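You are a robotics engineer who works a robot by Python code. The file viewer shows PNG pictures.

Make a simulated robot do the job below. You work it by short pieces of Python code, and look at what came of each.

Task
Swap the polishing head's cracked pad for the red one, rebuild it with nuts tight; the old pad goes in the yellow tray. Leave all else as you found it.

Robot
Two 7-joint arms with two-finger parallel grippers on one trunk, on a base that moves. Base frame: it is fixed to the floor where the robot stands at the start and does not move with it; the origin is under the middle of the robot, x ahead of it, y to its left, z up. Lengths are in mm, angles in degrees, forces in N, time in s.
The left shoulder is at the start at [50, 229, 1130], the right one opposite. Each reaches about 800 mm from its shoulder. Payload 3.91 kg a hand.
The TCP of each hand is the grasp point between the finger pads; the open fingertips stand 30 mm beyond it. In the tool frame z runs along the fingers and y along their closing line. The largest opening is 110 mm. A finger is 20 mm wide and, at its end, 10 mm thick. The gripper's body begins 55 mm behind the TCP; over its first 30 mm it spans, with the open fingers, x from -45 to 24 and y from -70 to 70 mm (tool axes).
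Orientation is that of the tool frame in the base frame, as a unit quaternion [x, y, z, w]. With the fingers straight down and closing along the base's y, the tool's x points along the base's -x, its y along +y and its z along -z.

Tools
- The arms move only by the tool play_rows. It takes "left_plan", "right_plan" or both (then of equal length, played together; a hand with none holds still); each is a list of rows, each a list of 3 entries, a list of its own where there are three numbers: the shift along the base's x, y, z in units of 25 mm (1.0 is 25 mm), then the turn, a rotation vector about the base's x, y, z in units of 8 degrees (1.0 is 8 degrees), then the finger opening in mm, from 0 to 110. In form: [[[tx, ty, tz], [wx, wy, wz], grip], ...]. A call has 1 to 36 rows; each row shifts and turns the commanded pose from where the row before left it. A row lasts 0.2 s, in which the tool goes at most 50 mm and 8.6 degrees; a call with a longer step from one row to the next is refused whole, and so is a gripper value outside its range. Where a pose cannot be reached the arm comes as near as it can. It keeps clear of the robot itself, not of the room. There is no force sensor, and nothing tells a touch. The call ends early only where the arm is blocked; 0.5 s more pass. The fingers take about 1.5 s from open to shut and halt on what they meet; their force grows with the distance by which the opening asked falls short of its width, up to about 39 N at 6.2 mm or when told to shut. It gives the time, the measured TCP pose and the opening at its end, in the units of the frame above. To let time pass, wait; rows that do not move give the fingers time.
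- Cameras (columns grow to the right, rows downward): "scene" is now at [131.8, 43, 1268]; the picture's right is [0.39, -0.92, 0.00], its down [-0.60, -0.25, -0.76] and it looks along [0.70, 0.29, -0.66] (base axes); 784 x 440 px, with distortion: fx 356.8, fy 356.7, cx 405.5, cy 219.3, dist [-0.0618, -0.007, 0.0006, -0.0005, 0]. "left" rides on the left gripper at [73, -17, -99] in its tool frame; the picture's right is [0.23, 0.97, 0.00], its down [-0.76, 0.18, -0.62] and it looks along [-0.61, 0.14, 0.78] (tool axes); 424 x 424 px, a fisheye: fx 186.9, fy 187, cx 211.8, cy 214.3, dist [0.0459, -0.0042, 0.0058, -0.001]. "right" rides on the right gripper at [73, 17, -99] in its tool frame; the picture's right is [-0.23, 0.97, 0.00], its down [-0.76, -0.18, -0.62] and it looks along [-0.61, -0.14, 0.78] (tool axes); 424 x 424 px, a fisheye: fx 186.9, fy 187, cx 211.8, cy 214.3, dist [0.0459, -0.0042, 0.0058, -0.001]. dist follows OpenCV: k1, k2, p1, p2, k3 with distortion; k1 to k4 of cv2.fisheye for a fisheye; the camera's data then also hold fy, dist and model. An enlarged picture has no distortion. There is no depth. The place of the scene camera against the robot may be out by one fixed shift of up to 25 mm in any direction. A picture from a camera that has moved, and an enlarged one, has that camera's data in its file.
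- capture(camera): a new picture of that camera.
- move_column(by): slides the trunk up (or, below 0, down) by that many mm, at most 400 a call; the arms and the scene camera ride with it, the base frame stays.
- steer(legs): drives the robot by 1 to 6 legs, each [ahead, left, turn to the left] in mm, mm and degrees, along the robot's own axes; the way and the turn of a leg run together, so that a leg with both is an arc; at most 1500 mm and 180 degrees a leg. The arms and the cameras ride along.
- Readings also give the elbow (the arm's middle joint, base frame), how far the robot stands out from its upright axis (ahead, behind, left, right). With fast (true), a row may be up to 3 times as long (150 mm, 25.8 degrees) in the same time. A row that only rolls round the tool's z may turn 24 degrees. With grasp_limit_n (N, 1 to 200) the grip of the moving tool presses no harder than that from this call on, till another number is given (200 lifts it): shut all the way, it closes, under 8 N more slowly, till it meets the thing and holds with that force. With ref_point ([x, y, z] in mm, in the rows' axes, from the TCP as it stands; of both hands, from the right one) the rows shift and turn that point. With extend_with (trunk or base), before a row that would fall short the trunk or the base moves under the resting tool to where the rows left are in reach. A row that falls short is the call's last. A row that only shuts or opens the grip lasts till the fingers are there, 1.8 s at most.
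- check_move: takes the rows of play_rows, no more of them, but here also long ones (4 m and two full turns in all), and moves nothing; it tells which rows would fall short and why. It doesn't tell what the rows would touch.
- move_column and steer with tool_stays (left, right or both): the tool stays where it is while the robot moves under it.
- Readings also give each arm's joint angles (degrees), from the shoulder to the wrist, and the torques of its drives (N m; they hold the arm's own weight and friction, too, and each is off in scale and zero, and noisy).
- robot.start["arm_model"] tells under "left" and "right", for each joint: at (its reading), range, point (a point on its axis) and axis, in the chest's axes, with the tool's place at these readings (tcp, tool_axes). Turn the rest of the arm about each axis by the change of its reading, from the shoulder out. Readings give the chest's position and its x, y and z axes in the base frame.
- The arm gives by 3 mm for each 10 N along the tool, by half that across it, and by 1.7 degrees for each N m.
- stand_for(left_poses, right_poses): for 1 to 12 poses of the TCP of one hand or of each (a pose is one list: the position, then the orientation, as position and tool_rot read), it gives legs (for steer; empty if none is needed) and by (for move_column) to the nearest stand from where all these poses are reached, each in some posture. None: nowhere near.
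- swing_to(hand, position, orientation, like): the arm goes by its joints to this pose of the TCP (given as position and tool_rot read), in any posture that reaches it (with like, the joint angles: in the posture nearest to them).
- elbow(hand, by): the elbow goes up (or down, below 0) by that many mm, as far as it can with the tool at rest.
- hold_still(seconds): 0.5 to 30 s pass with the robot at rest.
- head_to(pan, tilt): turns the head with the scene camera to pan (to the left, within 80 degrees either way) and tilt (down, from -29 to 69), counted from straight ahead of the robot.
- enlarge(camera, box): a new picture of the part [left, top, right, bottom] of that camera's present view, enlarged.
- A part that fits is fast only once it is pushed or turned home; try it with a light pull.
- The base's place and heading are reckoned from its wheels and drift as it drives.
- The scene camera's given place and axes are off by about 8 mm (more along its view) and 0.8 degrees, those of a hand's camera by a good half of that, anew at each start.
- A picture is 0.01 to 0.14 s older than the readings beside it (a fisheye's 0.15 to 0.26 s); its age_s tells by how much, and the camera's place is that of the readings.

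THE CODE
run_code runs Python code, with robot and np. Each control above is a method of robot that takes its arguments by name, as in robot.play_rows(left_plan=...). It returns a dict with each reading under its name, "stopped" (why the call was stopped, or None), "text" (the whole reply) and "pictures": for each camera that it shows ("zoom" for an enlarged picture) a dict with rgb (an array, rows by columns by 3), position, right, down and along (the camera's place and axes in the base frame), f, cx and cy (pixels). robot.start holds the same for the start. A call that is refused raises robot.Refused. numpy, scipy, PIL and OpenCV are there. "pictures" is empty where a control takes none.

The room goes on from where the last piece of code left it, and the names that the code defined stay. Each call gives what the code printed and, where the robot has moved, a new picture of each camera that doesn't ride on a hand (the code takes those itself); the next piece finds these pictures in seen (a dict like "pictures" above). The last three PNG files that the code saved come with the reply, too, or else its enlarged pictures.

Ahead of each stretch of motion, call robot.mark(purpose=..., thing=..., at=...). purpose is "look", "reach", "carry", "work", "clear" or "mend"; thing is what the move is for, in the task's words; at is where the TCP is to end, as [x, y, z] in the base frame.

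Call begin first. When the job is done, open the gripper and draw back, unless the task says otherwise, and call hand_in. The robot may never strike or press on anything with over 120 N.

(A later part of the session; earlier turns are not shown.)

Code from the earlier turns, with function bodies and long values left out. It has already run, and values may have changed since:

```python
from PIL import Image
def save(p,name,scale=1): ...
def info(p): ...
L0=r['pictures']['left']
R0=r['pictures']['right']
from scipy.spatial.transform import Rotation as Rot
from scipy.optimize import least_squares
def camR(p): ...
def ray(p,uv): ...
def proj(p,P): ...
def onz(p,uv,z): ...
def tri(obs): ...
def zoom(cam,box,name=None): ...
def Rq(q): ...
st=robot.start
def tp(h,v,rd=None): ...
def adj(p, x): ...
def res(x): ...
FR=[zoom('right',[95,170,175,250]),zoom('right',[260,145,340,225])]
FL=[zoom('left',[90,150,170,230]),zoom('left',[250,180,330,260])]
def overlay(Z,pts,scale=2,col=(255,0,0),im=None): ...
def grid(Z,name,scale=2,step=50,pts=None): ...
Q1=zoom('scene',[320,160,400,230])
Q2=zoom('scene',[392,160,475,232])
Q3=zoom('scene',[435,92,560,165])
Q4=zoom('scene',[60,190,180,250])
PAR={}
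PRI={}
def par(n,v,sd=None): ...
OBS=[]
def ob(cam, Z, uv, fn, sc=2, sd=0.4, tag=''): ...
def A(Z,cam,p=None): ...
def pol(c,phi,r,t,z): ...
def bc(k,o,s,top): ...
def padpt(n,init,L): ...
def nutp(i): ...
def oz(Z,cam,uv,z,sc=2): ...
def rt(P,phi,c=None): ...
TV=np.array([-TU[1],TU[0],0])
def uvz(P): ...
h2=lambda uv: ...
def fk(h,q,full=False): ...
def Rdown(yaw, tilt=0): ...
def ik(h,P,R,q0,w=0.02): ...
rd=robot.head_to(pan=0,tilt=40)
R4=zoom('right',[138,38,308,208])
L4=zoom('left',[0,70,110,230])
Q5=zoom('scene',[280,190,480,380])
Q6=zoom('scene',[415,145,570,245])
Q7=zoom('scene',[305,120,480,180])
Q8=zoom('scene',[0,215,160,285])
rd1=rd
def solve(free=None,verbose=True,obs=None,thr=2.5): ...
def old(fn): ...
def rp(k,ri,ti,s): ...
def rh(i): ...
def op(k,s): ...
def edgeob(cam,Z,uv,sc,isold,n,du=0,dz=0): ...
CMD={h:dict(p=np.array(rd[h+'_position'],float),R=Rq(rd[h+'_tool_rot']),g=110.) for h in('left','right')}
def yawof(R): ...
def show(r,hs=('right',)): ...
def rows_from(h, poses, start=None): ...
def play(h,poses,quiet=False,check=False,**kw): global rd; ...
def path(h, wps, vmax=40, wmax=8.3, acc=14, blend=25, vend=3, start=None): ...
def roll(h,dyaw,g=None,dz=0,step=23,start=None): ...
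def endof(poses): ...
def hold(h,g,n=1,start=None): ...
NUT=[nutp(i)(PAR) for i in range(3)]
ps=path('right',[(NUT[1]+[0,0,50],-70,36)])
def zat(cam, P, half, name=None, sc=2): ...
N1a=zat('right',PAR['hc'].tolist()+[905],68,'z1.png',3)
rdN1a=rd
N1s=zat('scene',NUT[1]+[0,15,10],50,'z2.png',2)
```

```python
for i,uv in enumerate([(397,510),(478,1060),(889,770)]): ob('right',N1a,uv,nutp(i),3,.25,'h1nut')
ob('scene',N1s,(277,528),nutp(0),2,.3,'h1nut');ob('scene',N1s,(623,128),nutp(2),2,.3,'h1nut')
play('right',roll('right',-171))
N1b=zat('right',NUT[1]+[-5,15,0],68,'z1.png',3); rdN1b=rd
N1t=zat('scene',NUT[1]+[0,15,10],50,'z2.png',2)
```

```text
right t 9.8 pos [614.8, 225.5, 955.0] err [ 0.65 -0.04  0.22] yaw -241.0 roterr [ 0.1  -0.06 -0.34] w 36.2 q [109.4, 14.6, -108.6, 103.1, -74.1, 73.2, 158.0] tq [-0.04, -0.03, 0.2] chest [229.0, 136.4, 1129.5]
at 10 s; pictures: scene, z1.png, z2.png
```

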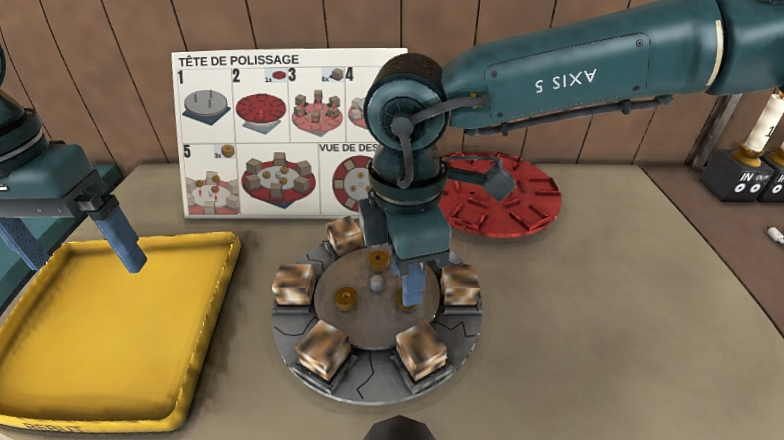

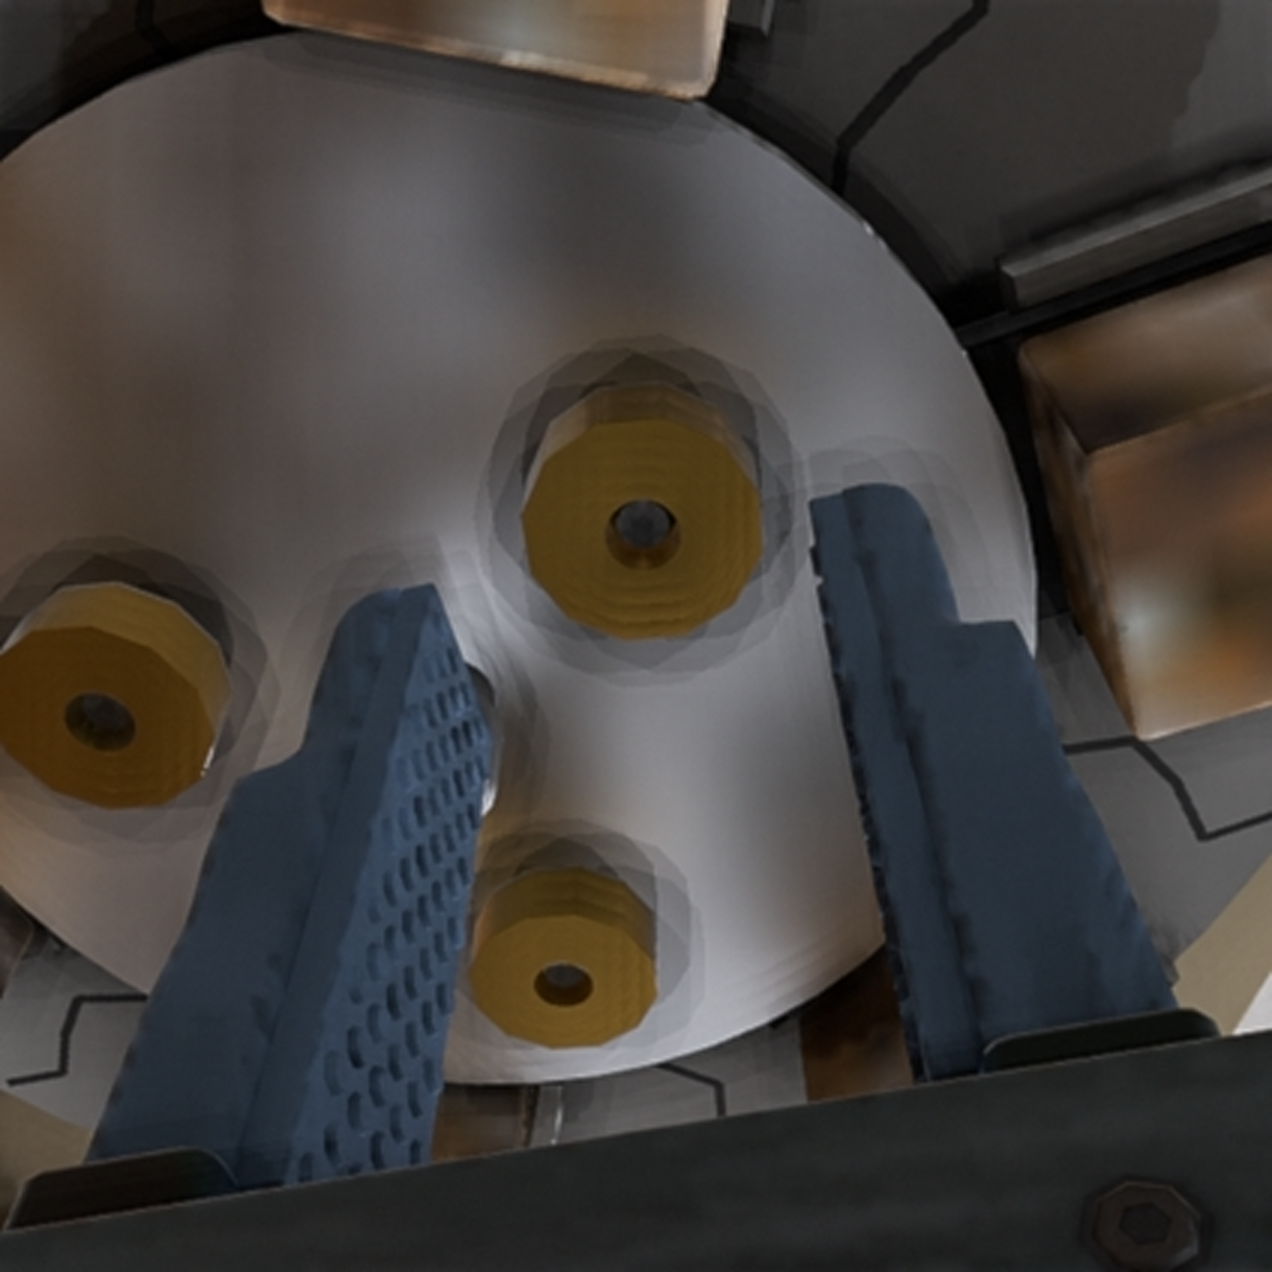

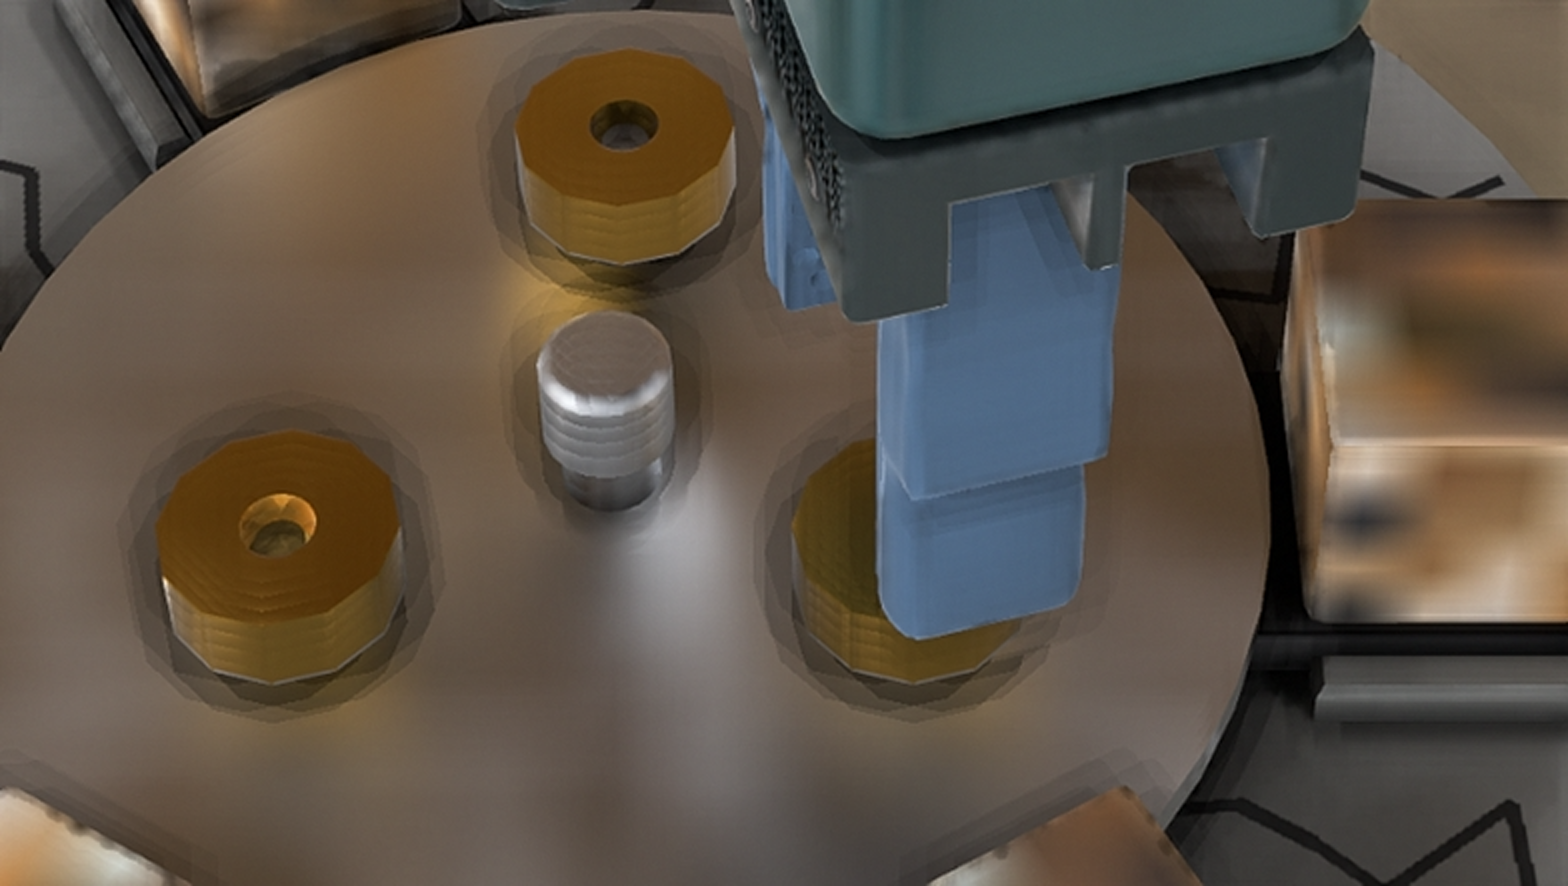

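```python
for i,uv in enumerate([(563,984),(643,534),(99,721)]): ob('right',N1b,uv,nutp(i),3,.25,'h2nut')
for v,uv in[([10,-18.1,30],(434,583)),([10,18.1,30],(811,499))]: ob('right',N1b,uv,(lambda p,P=tp('right',v,rdN1b):P),3,.5,'finger')
ob('right',N1a,(589,815),lambda p:np.r_[p['hc'],p['zknob']],3,.4,'knob')
solve(thr=3)
NUT=[nutp(i)(PAR) for i in range(3)]; print(NUT)
for Z,uvs in((N1a,[(397,510),(478,1060),(889,770)]),(N1b,[(563,984),(643,534),(99,721)])): print(oz(Z,'right',uvs,PAR['nut'][2],3)-NUT)
P=oz(N1b,'right',[(523,513),(541,566),(578,616),(623,637),(680,636),(734,600),(763,540),(750,478),(706,433),(645,417),(586,425),(545,462)],PAR['nut'][2],3)-NUT[1]
print(np.hypot(P[:,0],P[:,1]),np.degrees(np.arctan2(P[:,1],P[:,0]))%30)
```

```text
c_scene [ 0.97 23.65  2.69 -0.36  0.31 -0.34] +- [0.71 0.73 0.5  0.09 0.09 0.06]
c_left [-0.4  -2.43 -1.65 -0.12  0.28 -0.25] +- [0.39 0.43 0.44 0.11 0.09 0.07]
c_right [ 2.41  1.6   5.74 -0.02  0.33  0.18] +- [0.33 0.37 0.35 0.09 0.07 0.07]
hc [627.26 265.47] +- [0.21 0.15]
hphi [-75.97] +- [0.11]
zpad [873.81] +- [0.48]
blk [ 83.29 123.48  18.85 914.55 882.26] +- [0.19 0.22 0.06 0.44 0.48]
ztab [818.97] +- [0.81]
tFL [300.33 794.33] +- [1.06 2.14]
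tFR [ 587.32 -357.88] +- [1.63 1.74]
nut [ 42.08 133.8  903.2 ] +- [0.1  0.16 0.45]
zknob [907.84] +- [0.83]
c_scene0 [ 0.68 22.92  2.45 -0.34  0.34 -0.35] +- [0.84 0.62 0.62 0.07 0.09 0.07]
drift [ 0.47 -1.64 -0.23  0.64] +- [0.47 0.32 0.07 0.44]
rc [941.42 138.2  857.11] +- [1.38 0.62 0.96]
rphi [-75.89] +- [0.12]
rib [131.32  26.56  59.32  65.27  17.51] +- [0.31 0.18 0.33 0.34 0.4 ]
edge [484.56  14.13] +- [0.49 0.1 ]
rms 2.32365048862694
  off right finger [255.25 126.75] [-0.23 -1.56]
  off right finger [ 91.25 228.75] [-0.95 -1.4 ]
  off right nblk1 [146.67 398.33] [-0.77  1.88]
  off right nblk1 [152.67 367.67] [1.82 0.34]
  off right nblk2 [269.67 344.  ] [-0.79 -1.82]
  off right h2nut [187.33 327.67] [7.51 0.52]
  off right h2nut [214.   177.67] [-2.51 -0.19]
  off right h2nut [ 32.67 240.  ] [3.86 7.07]
  off right finger [270. 166.] [-3.03  0.76]
[array([598.14, 295.84, 903.2 ]), array([615.52, 225.06, 903.2 ]), array([668.12, 275.5 , 903.2 ])]
[[-0.5   0.19  0.  ]
 [-0.31 -0.6   0.  ]
 [ 0.21 -0.14  0.  ]]
[[ 7.4   1.37  0.  ]
 [-2.48 -0.47  0.  ]
 [ 4.24 -7.79  0.  ]]
[11.34 10.32 12.1  13.74 15.25 15.86 16.34 15.93 15.13 13.87 13.19 11.83] [ 3.46  9.99 19.46 15.59 12.42 12.19 12.17  9.98  6.76  3.82  1.42 29.96]
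at 10 s; pictures: none, as the robot has not moved
```

```python
for Z,r in((N1a,rdN1a),(N1b,rdN1b),(R4,rd1)):
    R=Rq(r['right_tool_rot']); print(info(Z)); print((Z['position']-np.array(r['right_position']))@R, (R.T@camR(Z)).T.round(3))
N1c=zat('right',NUT[1]+[-5,15,0],68)
print(info(N1c))
im=overlay(A(N1c,'right'),NUT+[tp('right',[x,s*18.1,30],rdN1b) for x in(-10,10) for s in(-1,1)],2)
F=robot.capture(camera='right')['pictures']['right']
im2=overlay(A(F,'right'),NUT+[tp('right',[x,s*18.1,30],rdN1b) for x in(-10,10) for s in(-1,1)],2)
Image.fromarray(np.hstack([im,im2])).save('z1.png')
```

```text
{'position': array([ 605.5,  300.8, 1053.5]), 'right': array([ 0.99,  0.11, -0.  ]), 'down': array([ 0.09, -0.77,  0.63]), 'along': array([ 0.07, -0.62, -0.78]), 'f': 310.3, 'cx': 162.8, 'cy': 422.6, 'age_s': 0.232}
[ 75.62  17.53 -98.55] [[-0.23  0.97  0.  ]
 [-0.76 -0.18 -0.62]
 [-0.6  -0.14  0.78]]
{'position': array([ 634.4,  151.3, 1052.6]), 'right': array([-0.96, -0.27, -0.  ]), 'down': array([-0.21,  0.75,  0.62]), 'along': array([-0.17,  0.6 , -0.78]), 'f': 461.2, 'cx': 220.5, 'cy': 279.6, 'age_s': 0.239}
[ 74.41  18.22 -97.71] [[-0.23  0.97  0.  ]
 [-0.76 -0.18 -0.62]
 [-0.61 -0.14  0.78]]
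{'position': array([ 557.2,  245. , 1202.4]), 'right': array([-0.01,  1.  , -0.  ]), 'down': array([0.78, 0.01, 0.62]), 'along': array([ 0.62,  0.  , -0.78]), 'f': 301.1, 'cx': 179.8, 'cy': 434.0, 'age_s': 0.22}
[ 72.76  16.1  -97.3 ] [[-0.23  0.97  0.  ]
 [-0.76 -0.18 -0.62]
 [-0.61 -0.14  0.78]]
{'position': array([ 634.4,  151.3, 1052.6]), 'right': array([-0.96, -0.27, -0.  ]), 'down': array([-0.21,  0.75,  0.62]), 'along': array([-0.17,  0.6 , -0.78]), 'f': 461.9, 'cx': 225.4, 'cy': 289.2, 'age_s': 0.239}
at 10 s; pictures: z1.png
```

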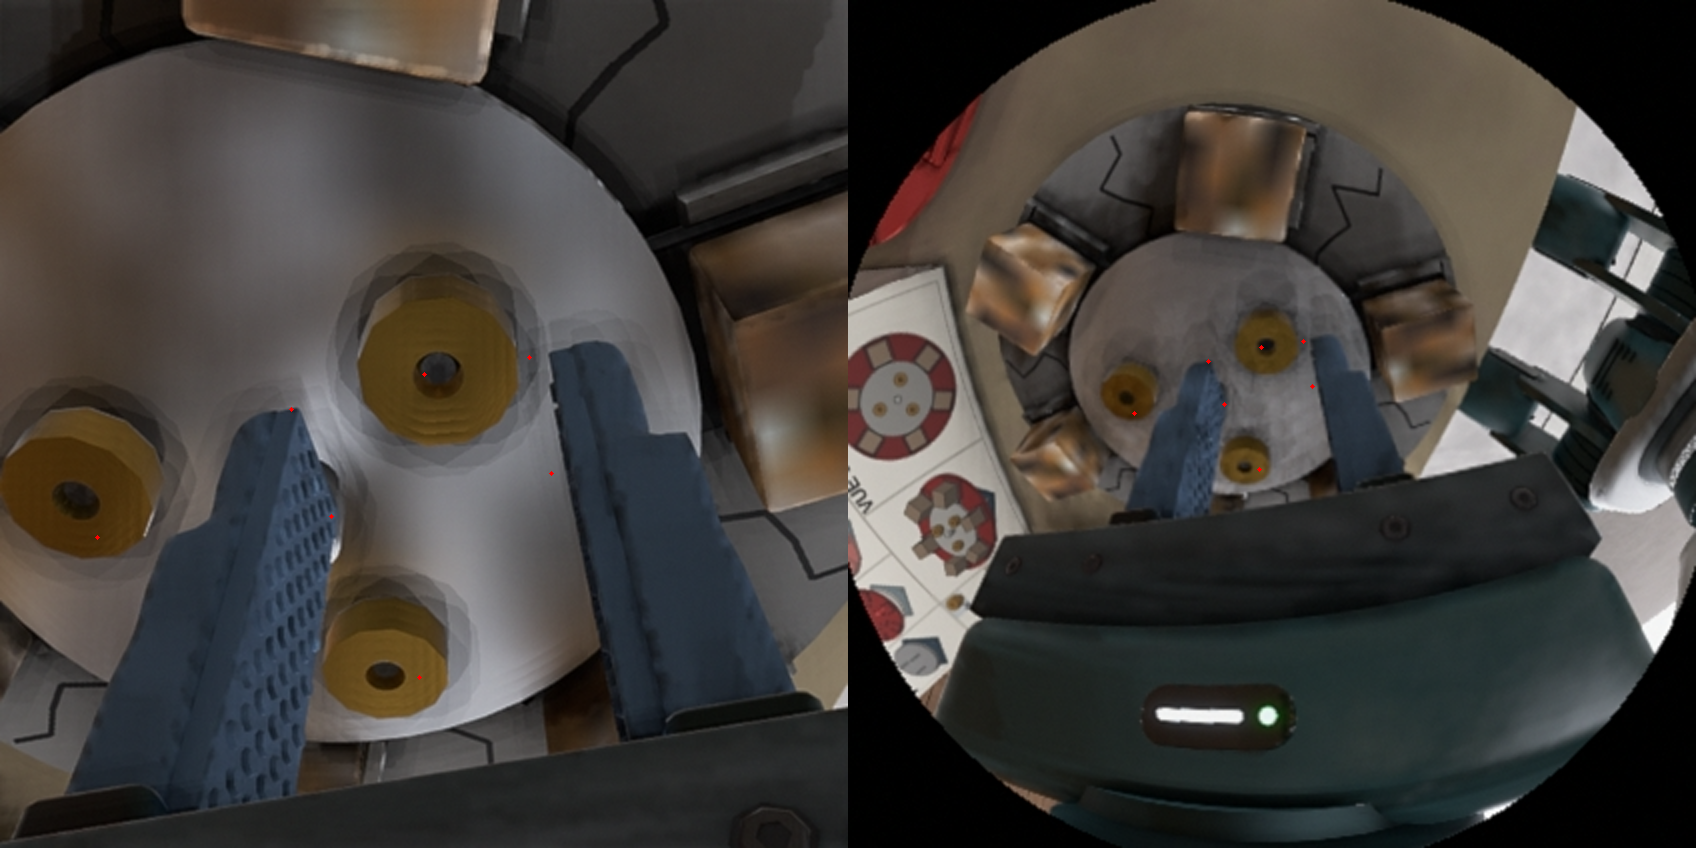

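```python
OBS[:]=[o for o in OBS if o['tag']!='h2nut' and not (o['tag']=='finger' and o['Z']['cx']==N1b['cx'])]
rd=robot.hold_still(seconds=0.5); show(rd)
N1b=zat('right',NUT[1]+[-5,15,0],68,'z1.png',3); rdN1b=rd; print(info(N1b))
def toolfromcam(Z,h):
    # tool pose from the hand camera's reported pose
    s=1 if h=='right' else -1
    Rc=np.array([[-0.2266*s,0.974,0],[-0.7612,-0.1771*s,-0.6238],[-0.6076,-0.1414*s,0.7816]]).T
    R=camR(Z)@np.linalg.inv(Rc); u,_,vt=np.linalg.svd(R);R=u@vt
    return Z['position']-R@[73,17*s,-99],R
for Z in(N1a,N1b,R4,R0): 
    P,R=toolfromcam(Z,'right'); print(P,yawof(R),R[:,2]*57.3)
print(CMD['right']['p'])
```

```text
right t 10.3 pos [614.7, 225.6, 955.2] err [0.55 0.06 0.42] yaw -241.0 roterr [ 0.1  -0.06 -0.08] w 36.2 q [109.4, 14.6, -108.5, 103.0, -74.1, 73.3, 157.8] tq [-0.16, -0.09, 0.21] chest [229.0, 136.4, 1129.5]
{'position': array([ 635.5,  153. , 1052.8]), 'right': array([-0.96, -0.27, -0.  ]), 'down': array([-0.21,  0.75,  0.62]), 'along': array([-0.17,  0.6 , -0.78]), 'f': 454.3, 'cx': 222.0, 'cy': 290.9, 'age_s': 0.251}
[613.68 225.97 954.75] -70.45341429767656 [ -0.13  -0.2  -57.3 ]
[615.18 225.14 953.8 ] 118.93394044593879 [  0.07   0.02 -57.3 ]
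[ 632.09  245.55 1103.35] 13.55420856942516 [ -0.04  -0.02 -57.3 ]
[ 415.16   11.83 1104.17] -0.05139984899719032 [ -0.01   0.06 -57.3 ]
[614.15 225.54 954.78]
at 10 s; pictures: scene, z1.png
```

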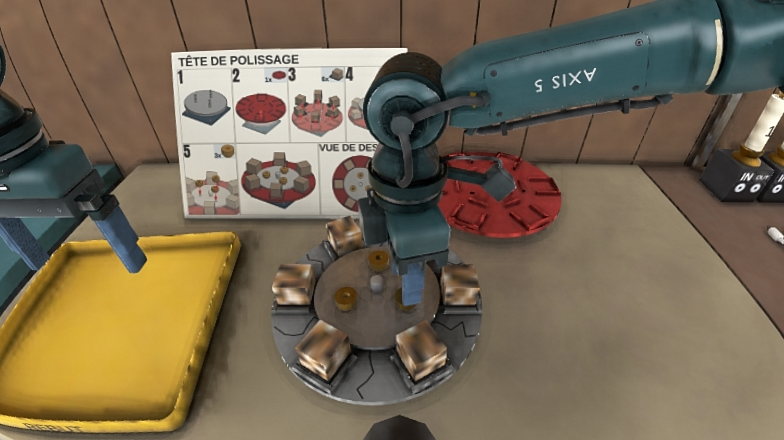

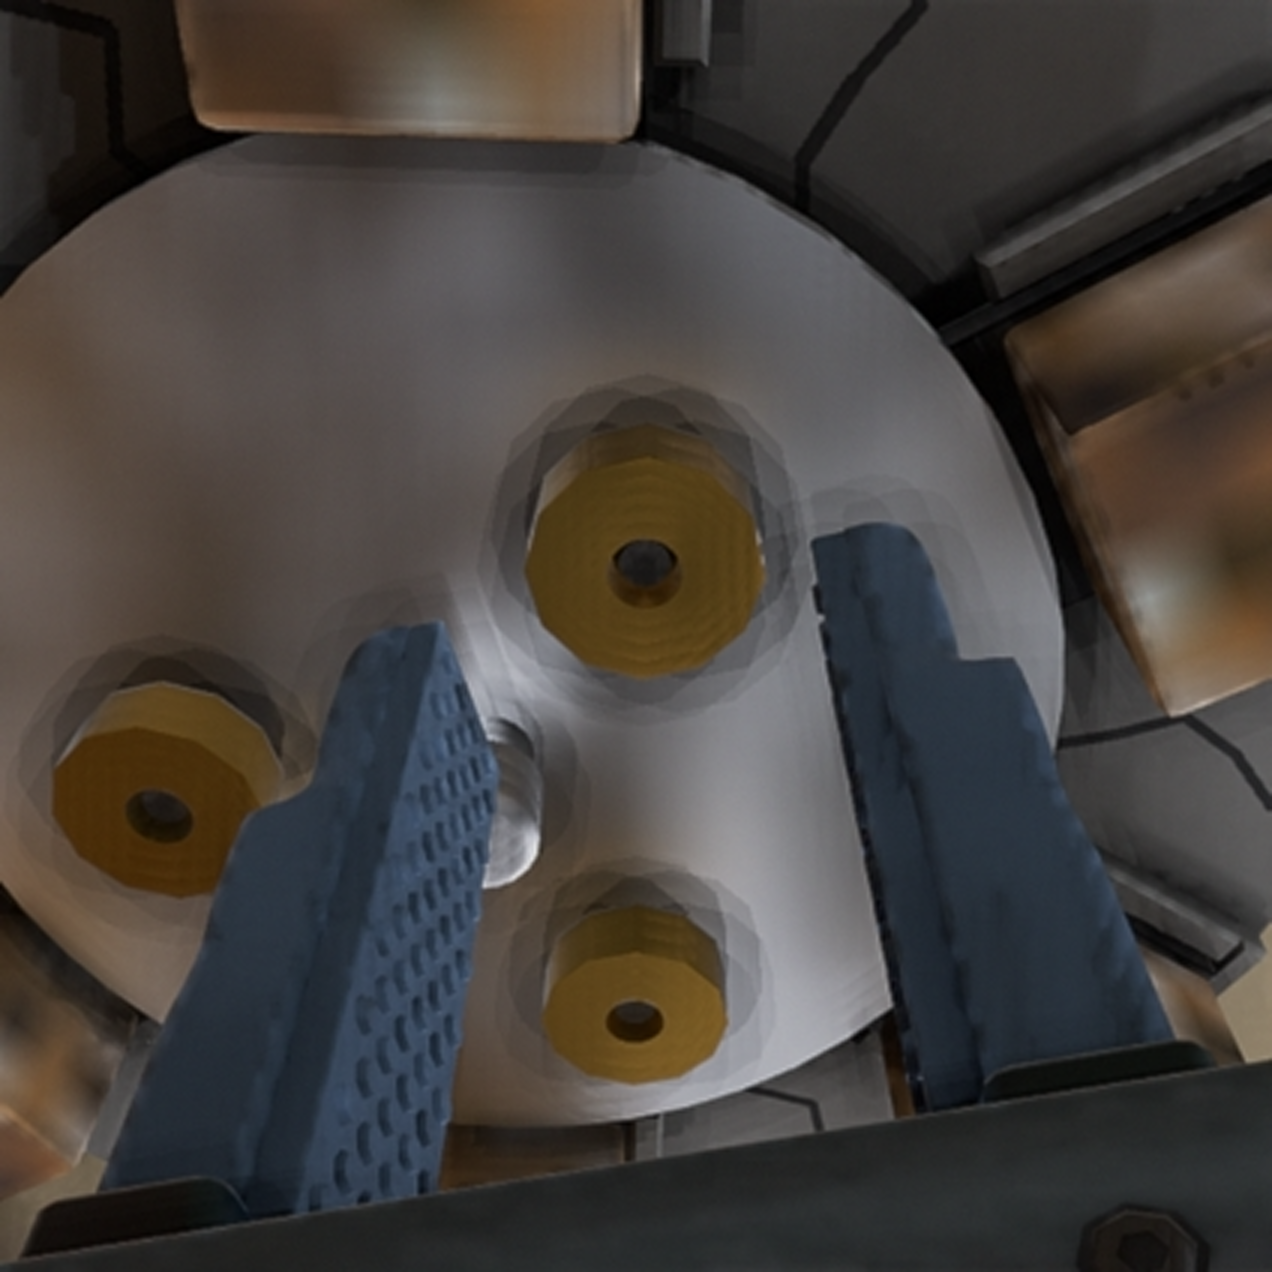

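```python
def mount(h):
    s=1 if h=='right' else -1
    Rc=np.array([[-0.2268*s,0.9739,0],[-0.7612,-0.1773*s,-0.6238],[-0.6075,-0.1415*s,0.7816]]).T
    u,_,vt=np.linalg.svd(Rc); return np.array([73,17*s,-99.]),u@vt
def setpose(Z,h,P,R):
    t,Rc=mount(h); Z['position']=np.array(P)+R@t; Z['right'],Z['down'],Z['along']=(R@Rc).T; Z['tool']=(np.array(P,float),R); return Z
def fuse(Z,h,r,cmd=None,wc=2.):
    Pc,Rc=toolfromcam(Z,h); Pr=np.array(r[h+'_position'])
    P=(Pc+Pr)/2 if cmd is None else (Pc+Pr+wc*np.array(cmd))/(2+wc)
    return setpose(Z,h,P,Rc)
groups=[('right',R0,st,None),('left',L0,st,None),('right',R4,rd1,None),('left',L4,rd1,None),('right',N1a,rdN1a,CMD['right']['p']),('right',N1b,rdN1b,CMD['right']['p'])]
for i,uv in enumerate([(635,1021),(646,573),(160,815)]): ob('right',N1b,uv,nutp(i),3,.25,'h2nut')
OBS[:]=[o for o in OBS if not(o['tag']=='finger' and o['cam'] in('left','right'))]
par('fing',[10,0,30],[.5,1,.5])
def fob(cam,Z,v,uv,sc,sd=.3):
    P,R=toolfromcam(Z,cam); Z=setpose({k:x for k,x in Z.items() if k!='rgb'},cam,P,R)
    ob(cam,Z,uv,lambda p:P+R@[np.sign(v[0])*p['fing'][0],v[1]+np.sign(v[1])*p['fing'][1],p['fing'][2]],sc,sd,'fing')
for cam,Z,v,uv,sc in[('right',FR[0],[10,-54.9,30],(511,254),2),('right',FR[0],[-10,-54.9,30],(605,423),2),('right',FR[1],[10,54.9,30],(184,254),2),('right',FR[1],[-10,54.9,30],(183,458),2),
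 ('left',FL[0],[10,-55,30],(595,244),2),('left',FL[0],[-10,-55,30],(595,437),2),('left',FL[1],[10,55,30],(265,183),2),('left',FL[1],[-10,55,30],(173,346),2),
 ('right',N1b,[10,-18.1,30],(442,621),3),('right',N1b,[10,18.1,30],(811,538),3),('right',N1b,[-10,-18.1,30],(498,770),3),('right',N1a,[10,-18.1,30],(334,1096),3),('right',N1a,[10,18.1,30],(587,1039),3)]:
    fob(cam,Z,v,uv,sc)
for h,Z,r,c in groups:
    pos=Z['position'].copy(); F=fuse({k:x for k,x in Z.items() if k!='rgb'},h,r,c); n=0
    for o in OBS:
        if o['cam']==h and o['tag']!='fing' and 'tool' not in o['Z'] and np.allclose(o['Z']['position'],pos,atol=.01): setpose(o['Z'],h,*F['tool']); n+=1
    print(h,F['tool'][0],n)
    setpose(Z,h,*F['tool'])
solve(thr=3)
NUT=[nutp(i)(PAR) for i in range(3)]; print(NUT)
for Z,uvs in((N1a,[(397,510),(478,1060),(889,770)]),(N1b,[(635,1021),(646,573),(160,815)])): print(oz(Z,'right',uvs,PAR['nut'][2],3)-NUT)
P=oz(N1b,'right',[(526,575),(548,626),(593,667),(649,679),(706,666),(749,626),(767,570),(749,513),(702,470),(645,456),(586,473),(541,517)],PAR['nut'][2],3)-NUT[1]
print(np.hypot(P[:,0],P[:,1]),np.degrees(np.arctan2(P[:,1],P[:,0]))%30)
```

```text
right [ 415.43   12.12 1104.53] 25
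left [ 366.3   333.84 1012.66] 14
right [ 631.89  246.12 1104.23] 36
left [ 507.45  546.4  1012.45] 12
right [614.07 225.04 954.92] 4
right [614.54 225.46 954.64] 3
c_scene [ 0.16 24.04  2.43 -0.3   0.34 -0.3 ] +- [0.67 0.72 0.46 0.09 0.09 0.06]
c_left [ 0.48 -2.37 -1.71 -0.15  0.12 -0.13] +- [0.29 0.48 0.44 0.11 0.08 0.05]
c_right [ 1.02  0.22  5.3  -0.1   0.46  0.32] +- [0.18 0.34 0.37 0.06 0.06 0.05]
hc [626.06 265.73] +- [0.11 0.11]
hphi [-76.02] +- [0.1]
zpad [875.18] +- [0.48]
blk [ 83.06 123.15  18.8  915.93 883.72] +- [0.18 0.2  0.06 0.45 0.48]
ztab [819.94] +- [0.8]
tFL [301.03 794.78] +- [1.03 2.03]
tFR [ 585.46 -355.1 ] +- [1.45 1.59]
nut [ 41.86 133.99 904.78] +- [0.09 0.12 0.44]
zknob [909.23] +- [0.83]
c_scene0 [ 0.46 23.17  2.52 -0.25  0.35 -0.31] +- [0.79 0.62 0.6  0.07 0.08 0.06]
drift [ 0.46 -2.38 -0.24  0.94] +- [0.39 0.29 0.07 0.42]
rc [938.81 138.62 859.06] +- [1.32 0.53 0.96]
rphi [-75.95] +- [0.12]
rib [130.86  26.47  59.08  65.    17.44] +- [0.29 0.17 0.32 0.34 0.4 ]
edge [483.92  14.03] +- [0.39 0.09]
fing [ 9.79  0.74 29.18] +- [0.11 0.13 0.44]
rms 0.8049813109937838
  off right blk3 [198.25 265.25] [ 0.47 -1.12]
  off right nblk1 [146.67 398.33] [-0.61  1.97]
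  off right nblk1 [152.67 367.67] [2.   0.44]
  off right nblk2 [269.67 344.  ] [-0.69 -1.77]
[array([596.99, 295.85, 904.78]), array([614.52, 225.5 , 904.78]), array([666.68, 275.86, 904.78])]
[[ 0.16  0.27  0.  ]
 [-0.08 -0.06  0.  ]
 [ 0.31 -0.21  0.  ]]
[[-0.03  0.15  0.  ]
 [ 0.05 -0.06  0.  ]
 [ 0.14  0.06  0.  ]]
[13.92 13.53 13.97 14.03 14.17 13.94 13.97 13.76 13.88 14.   13.75 13.69] [16.35 15.69 17.74 16.67 16.08 16.49 17.48 18.25 19.09 15.89 14.2  15.19]
at 10 s; pictures: none, as the robot has not moved
```

```python
ZG=924.0
play('right',path('right',[(np.r_[NUT[1][:2],ZG],-239,36)],vmax=15))
robot.mark(purpose='work',thing='first nut',at=[*NUT[1][:2],ZG])
play('right',hold('right',0))
def tipview(h='right',name=None,sc=3,half=32):
    c=CMD[h]; Z=zat(h,c['p']+c['R']@[0,0,22],half,name,sc); return fuse(Z,h,rd,c['p'])
T0=tipview(name='z1.png',sc=2)
Z=zat('scene',NUT[1]+[0,10,0],35,'z2.png',1)
```

```text
right t 11.3 pos [613.6, 223.9, 923.6] err [-0.92 -1.6  -0.4 ] yaw -239.0 roterr [ 0.04 -0.16 -0.23] w 36.2 q [106.3, 13.9, -110.8, 103.0, -77.6, 70.6, 157.0] tq [-0.08, -0.08, 0.19] chest [229.0, 136.4, 1129.5]
right t 11.9 pos [613.6, 224.0, 923.8] err [-0.92 -1.5  -0.2 ] yaw -239.0 roterr [ 0.04 -0.16 -0.23] w 25.6 q [106.4, 13.9, -110.8, 102.9, -77.6, 70.6, 157.0] tq [-0.19, -0.15, 0.23] chest [228.9, 136.4, 1129.5]
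at 12 s; pictures: scene, z1.png, z2.png
```

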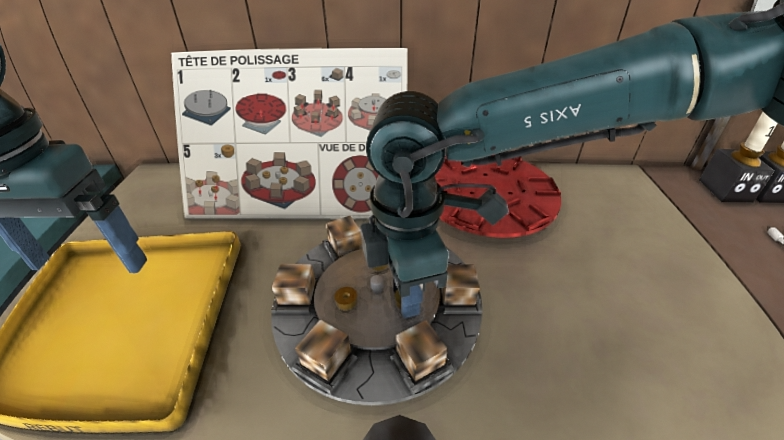

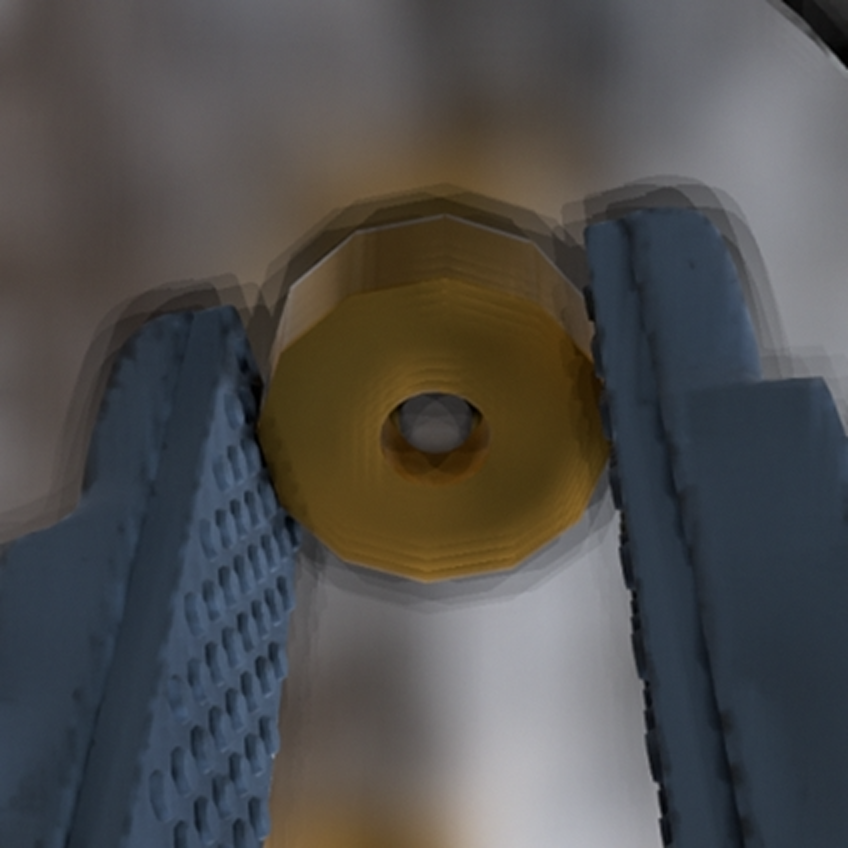

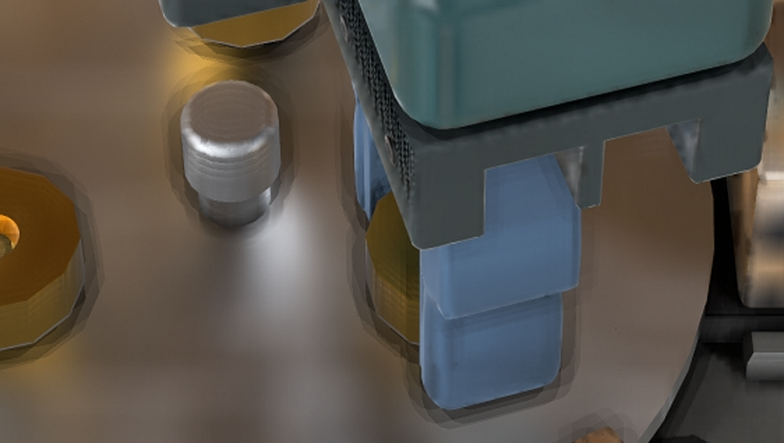

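```python
ps=roll('right',15,step=8); ps+=roll('right',60,step=20,start=endof(ps)); ps+=hold('right',0,1,endof(ps))
play('right',ps)
T1=tipview(name='z1.png',sc=2)
def intool(Z,uv,zt,sc,h='right'):
    P,R=Z['tool']; Za=A(Z,h); uv=(np.array(uv,float).reshape(-1,2)+.5)/sc-.5
    d=ray(Za,uv)@R; o=(Za['position']-P)@R; return o+d*((zt-o[2])/d[:,2])[:,None]
print(intool(T0,[(435,438)],19.2,2))
```

```text
right t 13.4 pos [613.9, 224.1, 924.1] err [-0.62 -1.4   0.1 ] yaw -164.0 roterr [ 0.11  0.02 -0.02] w 25.0 q [101.9, 15.3, -105.9, 102.8, -81.3, 75.3, 82.6] tq [-0.2, -0.11, 0.17] chest [228.9, 136.4, 1129.5]
[[-0.36 -0.02 19.2 ]]
at 13 s; pictures: scene, z1.png
```

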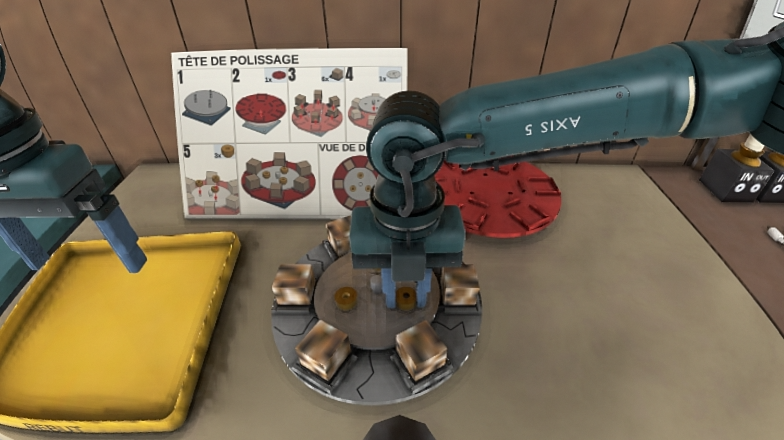

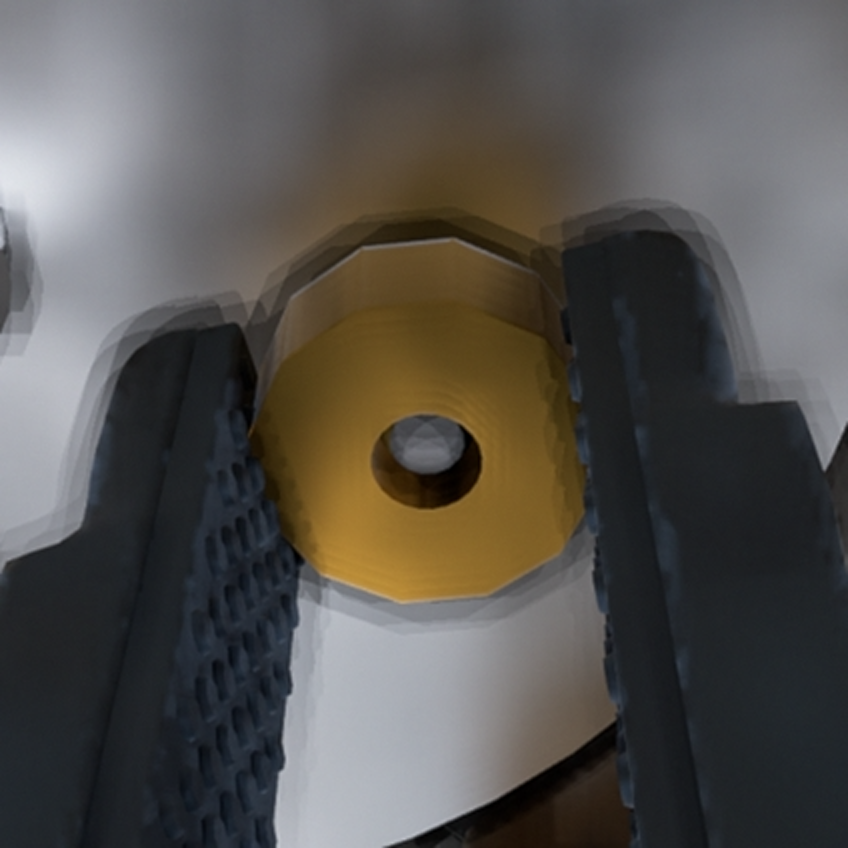

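```python
def ang12(P):
    c=least_squares(lambda c:np.linalg.norm(P[:,:2]-c[:2],axis=1)-c[2],[*P[:,:2].mean(0),13]).x
    a=np.arctan2(P[:,1]-c[1],P[:,0]-c[0]); return c,(np.degrees(np.angle(np.exp(12j*a).mean()))/12)%30
for Z,L in((T0,[(430,582),(515,567),(341,561),(445,279),(354,294),(533,303),(258,424)]),(T1,[(403,603),(489,596),(320,572),(561,552),(249,432)])):
    P=intool(Z,L,19.2,2); print('tool',ang12(P),'world',ang12(P@Z['tool'][1].T))
for Z,L in((T0,[(445,216),(358,231),(532,240),(292,285)]),(T1,[(453,239),(363,247),(533,270),(292,296)])):
    P=intool(Z,L,31.2,2); print('tool',P,np.degrees(np.arctan2(P[:,1],P[:,0])))
Z=zat('scene',NUT[1]+[0,20,-5],35,'z2.png',2)
```

```text
tool (array([-0.6 , -0.03, 14.01]), np.float64(16.746991375021416)) world (array([-0.25,  0.49, 14.01]), np.float64(13.906175592096275))
tool (array([-0.74,  0.05, 14.08]), np.float64(22.769821542198425)) world (array([-0.69, -0.26, 14.08]), np.float64(23.154153940494563))
tool [[12.19  3.81 31.2 ]
 [12.55 -3.24 31.2 ]
 [ 8.58 10.1  31.2 ]
 [ 9.21 -9.71 31.2 ]] [ 17.34 -14.46  49.65 -46.5 ]
tool [[11.62  5.11 31.2 ]
 [12.6  -2.03 31.2 ]
 [ 7.52 10.77 31.2 ]
 [ 9.8  -8.74 31.2 ]] [ 23.72  -9.13  55.05 -41.74]
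at 13 s; pictures: z2.png
```

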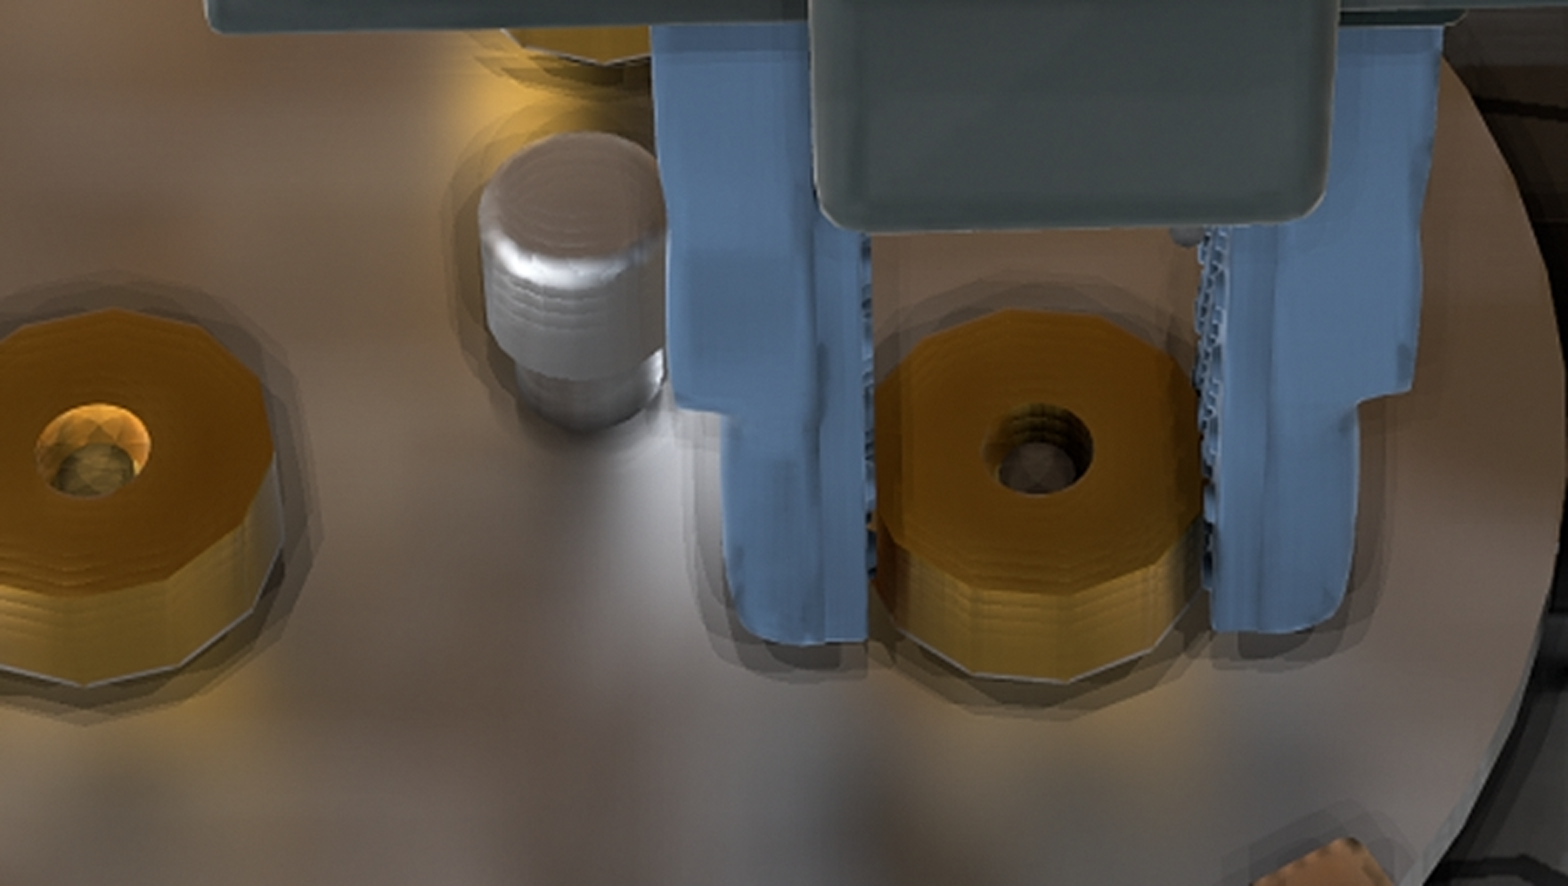

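```python
ps=roll('right',240); ps+=hold('right',0,1,endof(ps))
play('right',ps)
T2=tipview(name='z1.png',sc=2)
Z=zat('scene',NUT[1]+[0,20,-5],35,'z2.png',2)
```

```text
right t 16.1 pos [614.5, 224.9, 924.3] err [-0.02 -0.6   0.3 ] yaw 76.0 roterr [0.   0.   0.03] w 25.0 q [95.0, 16.7, -98.7, 102.9, -86.9, 81.9, -156.8] tq [-0.12, -0.1, 0.16] chest [230.6, 134.8, 1131.3]
at 16 s; pictures: scene, z1.png, z2.png
```

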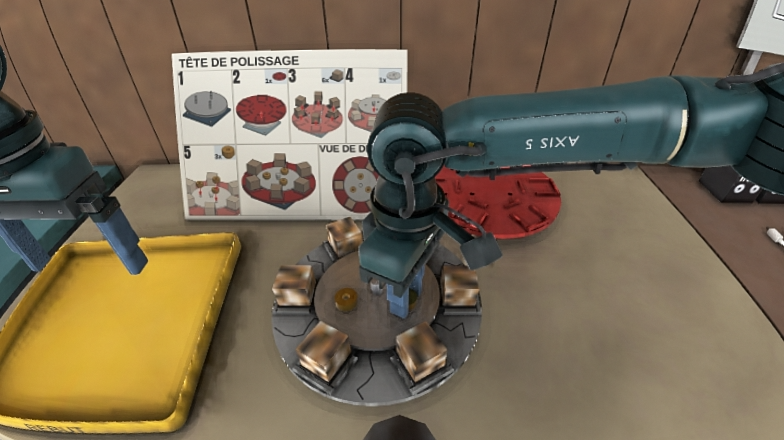

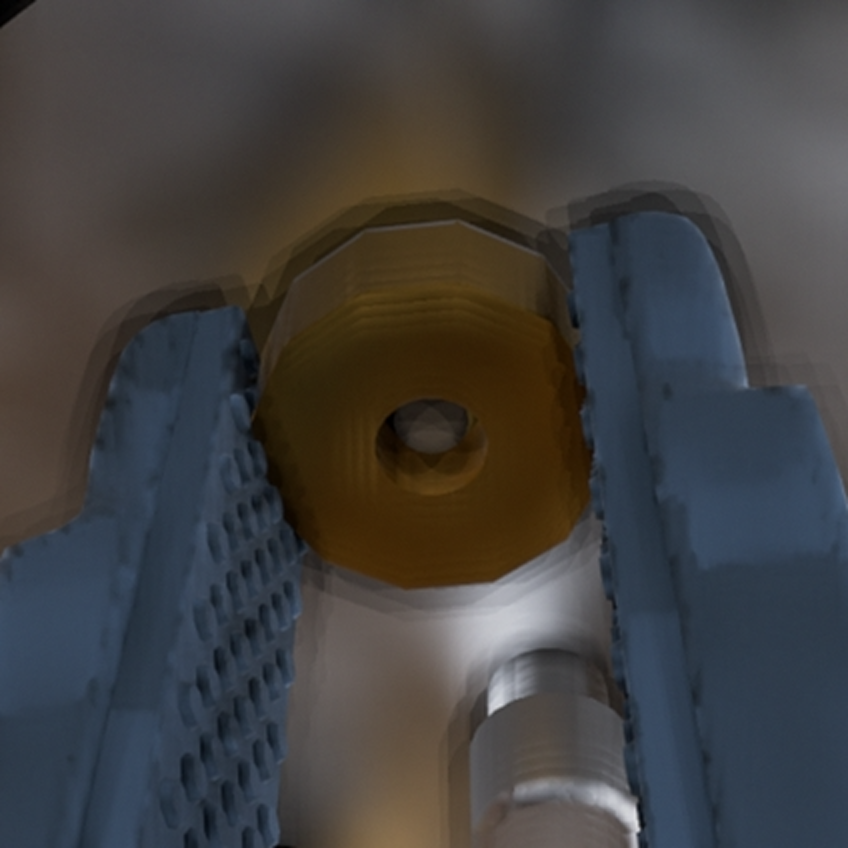

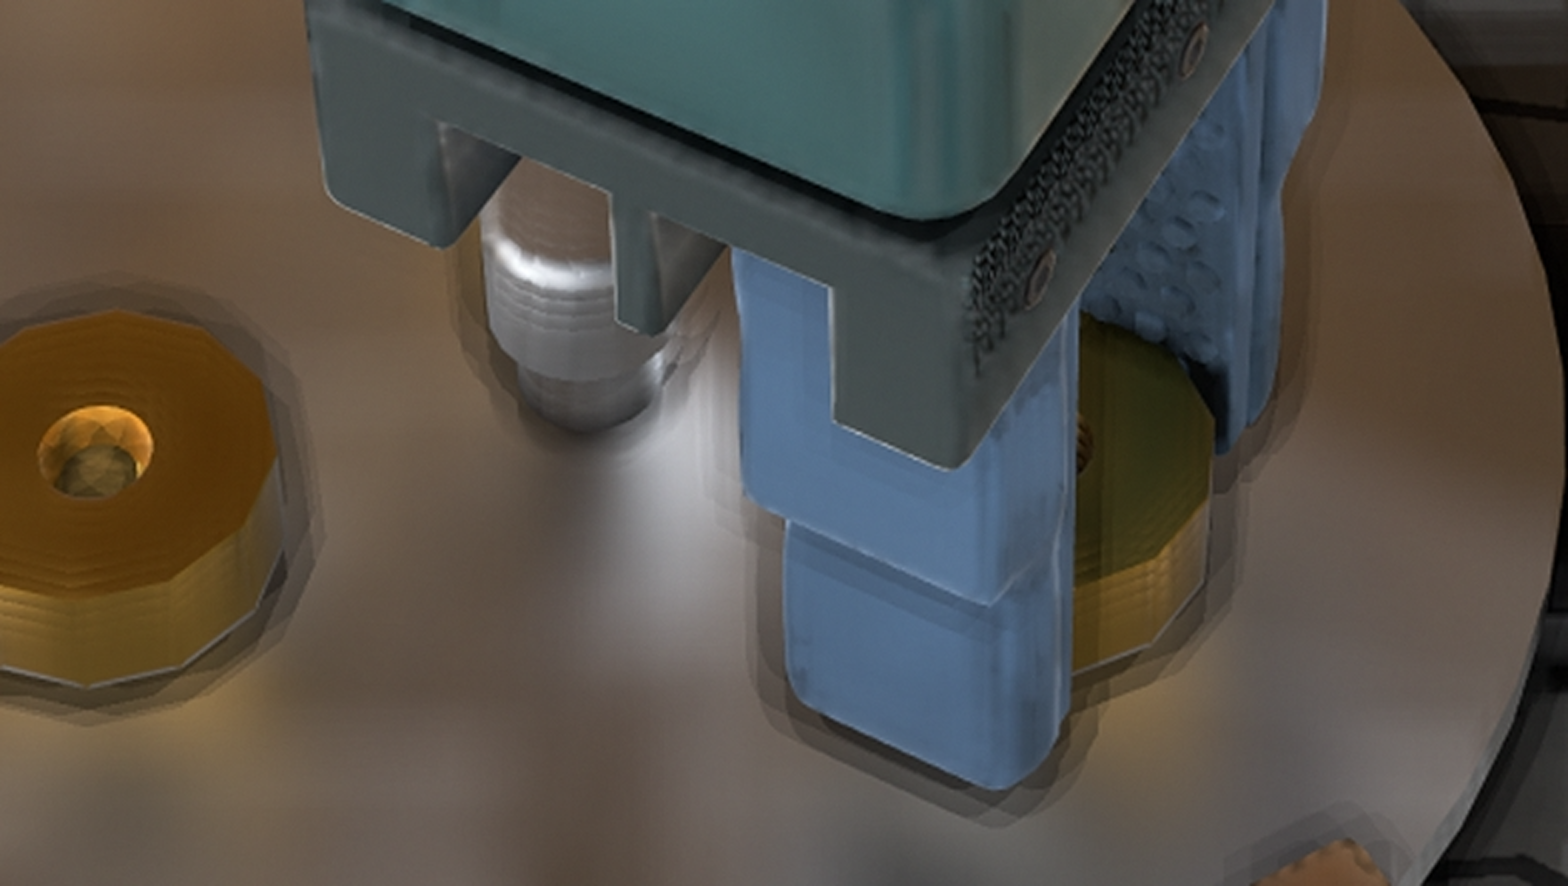

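```python
Y0,Y1=-244.,82.
def stroke(h,ya,yb,dz,zgrip=None,gopen=35,first=False):
    c=CMD[h]; ps=[]
    if not first:
        ps+=hold(h,gopen)
        ps+=roll(h,ya-c['yaw'],dz=0 if zgrip is None else zgrip-c['p'][2],start=endof(ps))
        ps+=hold(h,gopen,1,endof(ps))
        ps+=hold(h,0,1,endof(ps))
    ps+=roll(h,yb-ya,g=0,dz=dz,start=endof(ps) if ps else None)
    ps+=hold(h,0,1,endof(ps))
    return ps
ps=stroke('right',Y0,Y1,3.0,zgrip=925.0); print(len(ps))
try:
    play('right',ps)
    T3=tipview(name='z1.png',sc=2)
except robot.Refused as e: print('refused',e)
```

```text
33
right t 24.0 pos [614.8, 225.0, 927.4] err [ 0.28 -0.5  -0.6 ] yaw 82.0 roterr [ 0.    0.   -0.28] w 25.0 q [94.9, 16.9, -98.0, 103.0, -86.9, 82.5, -162.5] tq [-0.3, -0.08, 0.24] chest [230.5, 136.2, 1131.0]
at 24 s; pictures: scene, z1.png
```

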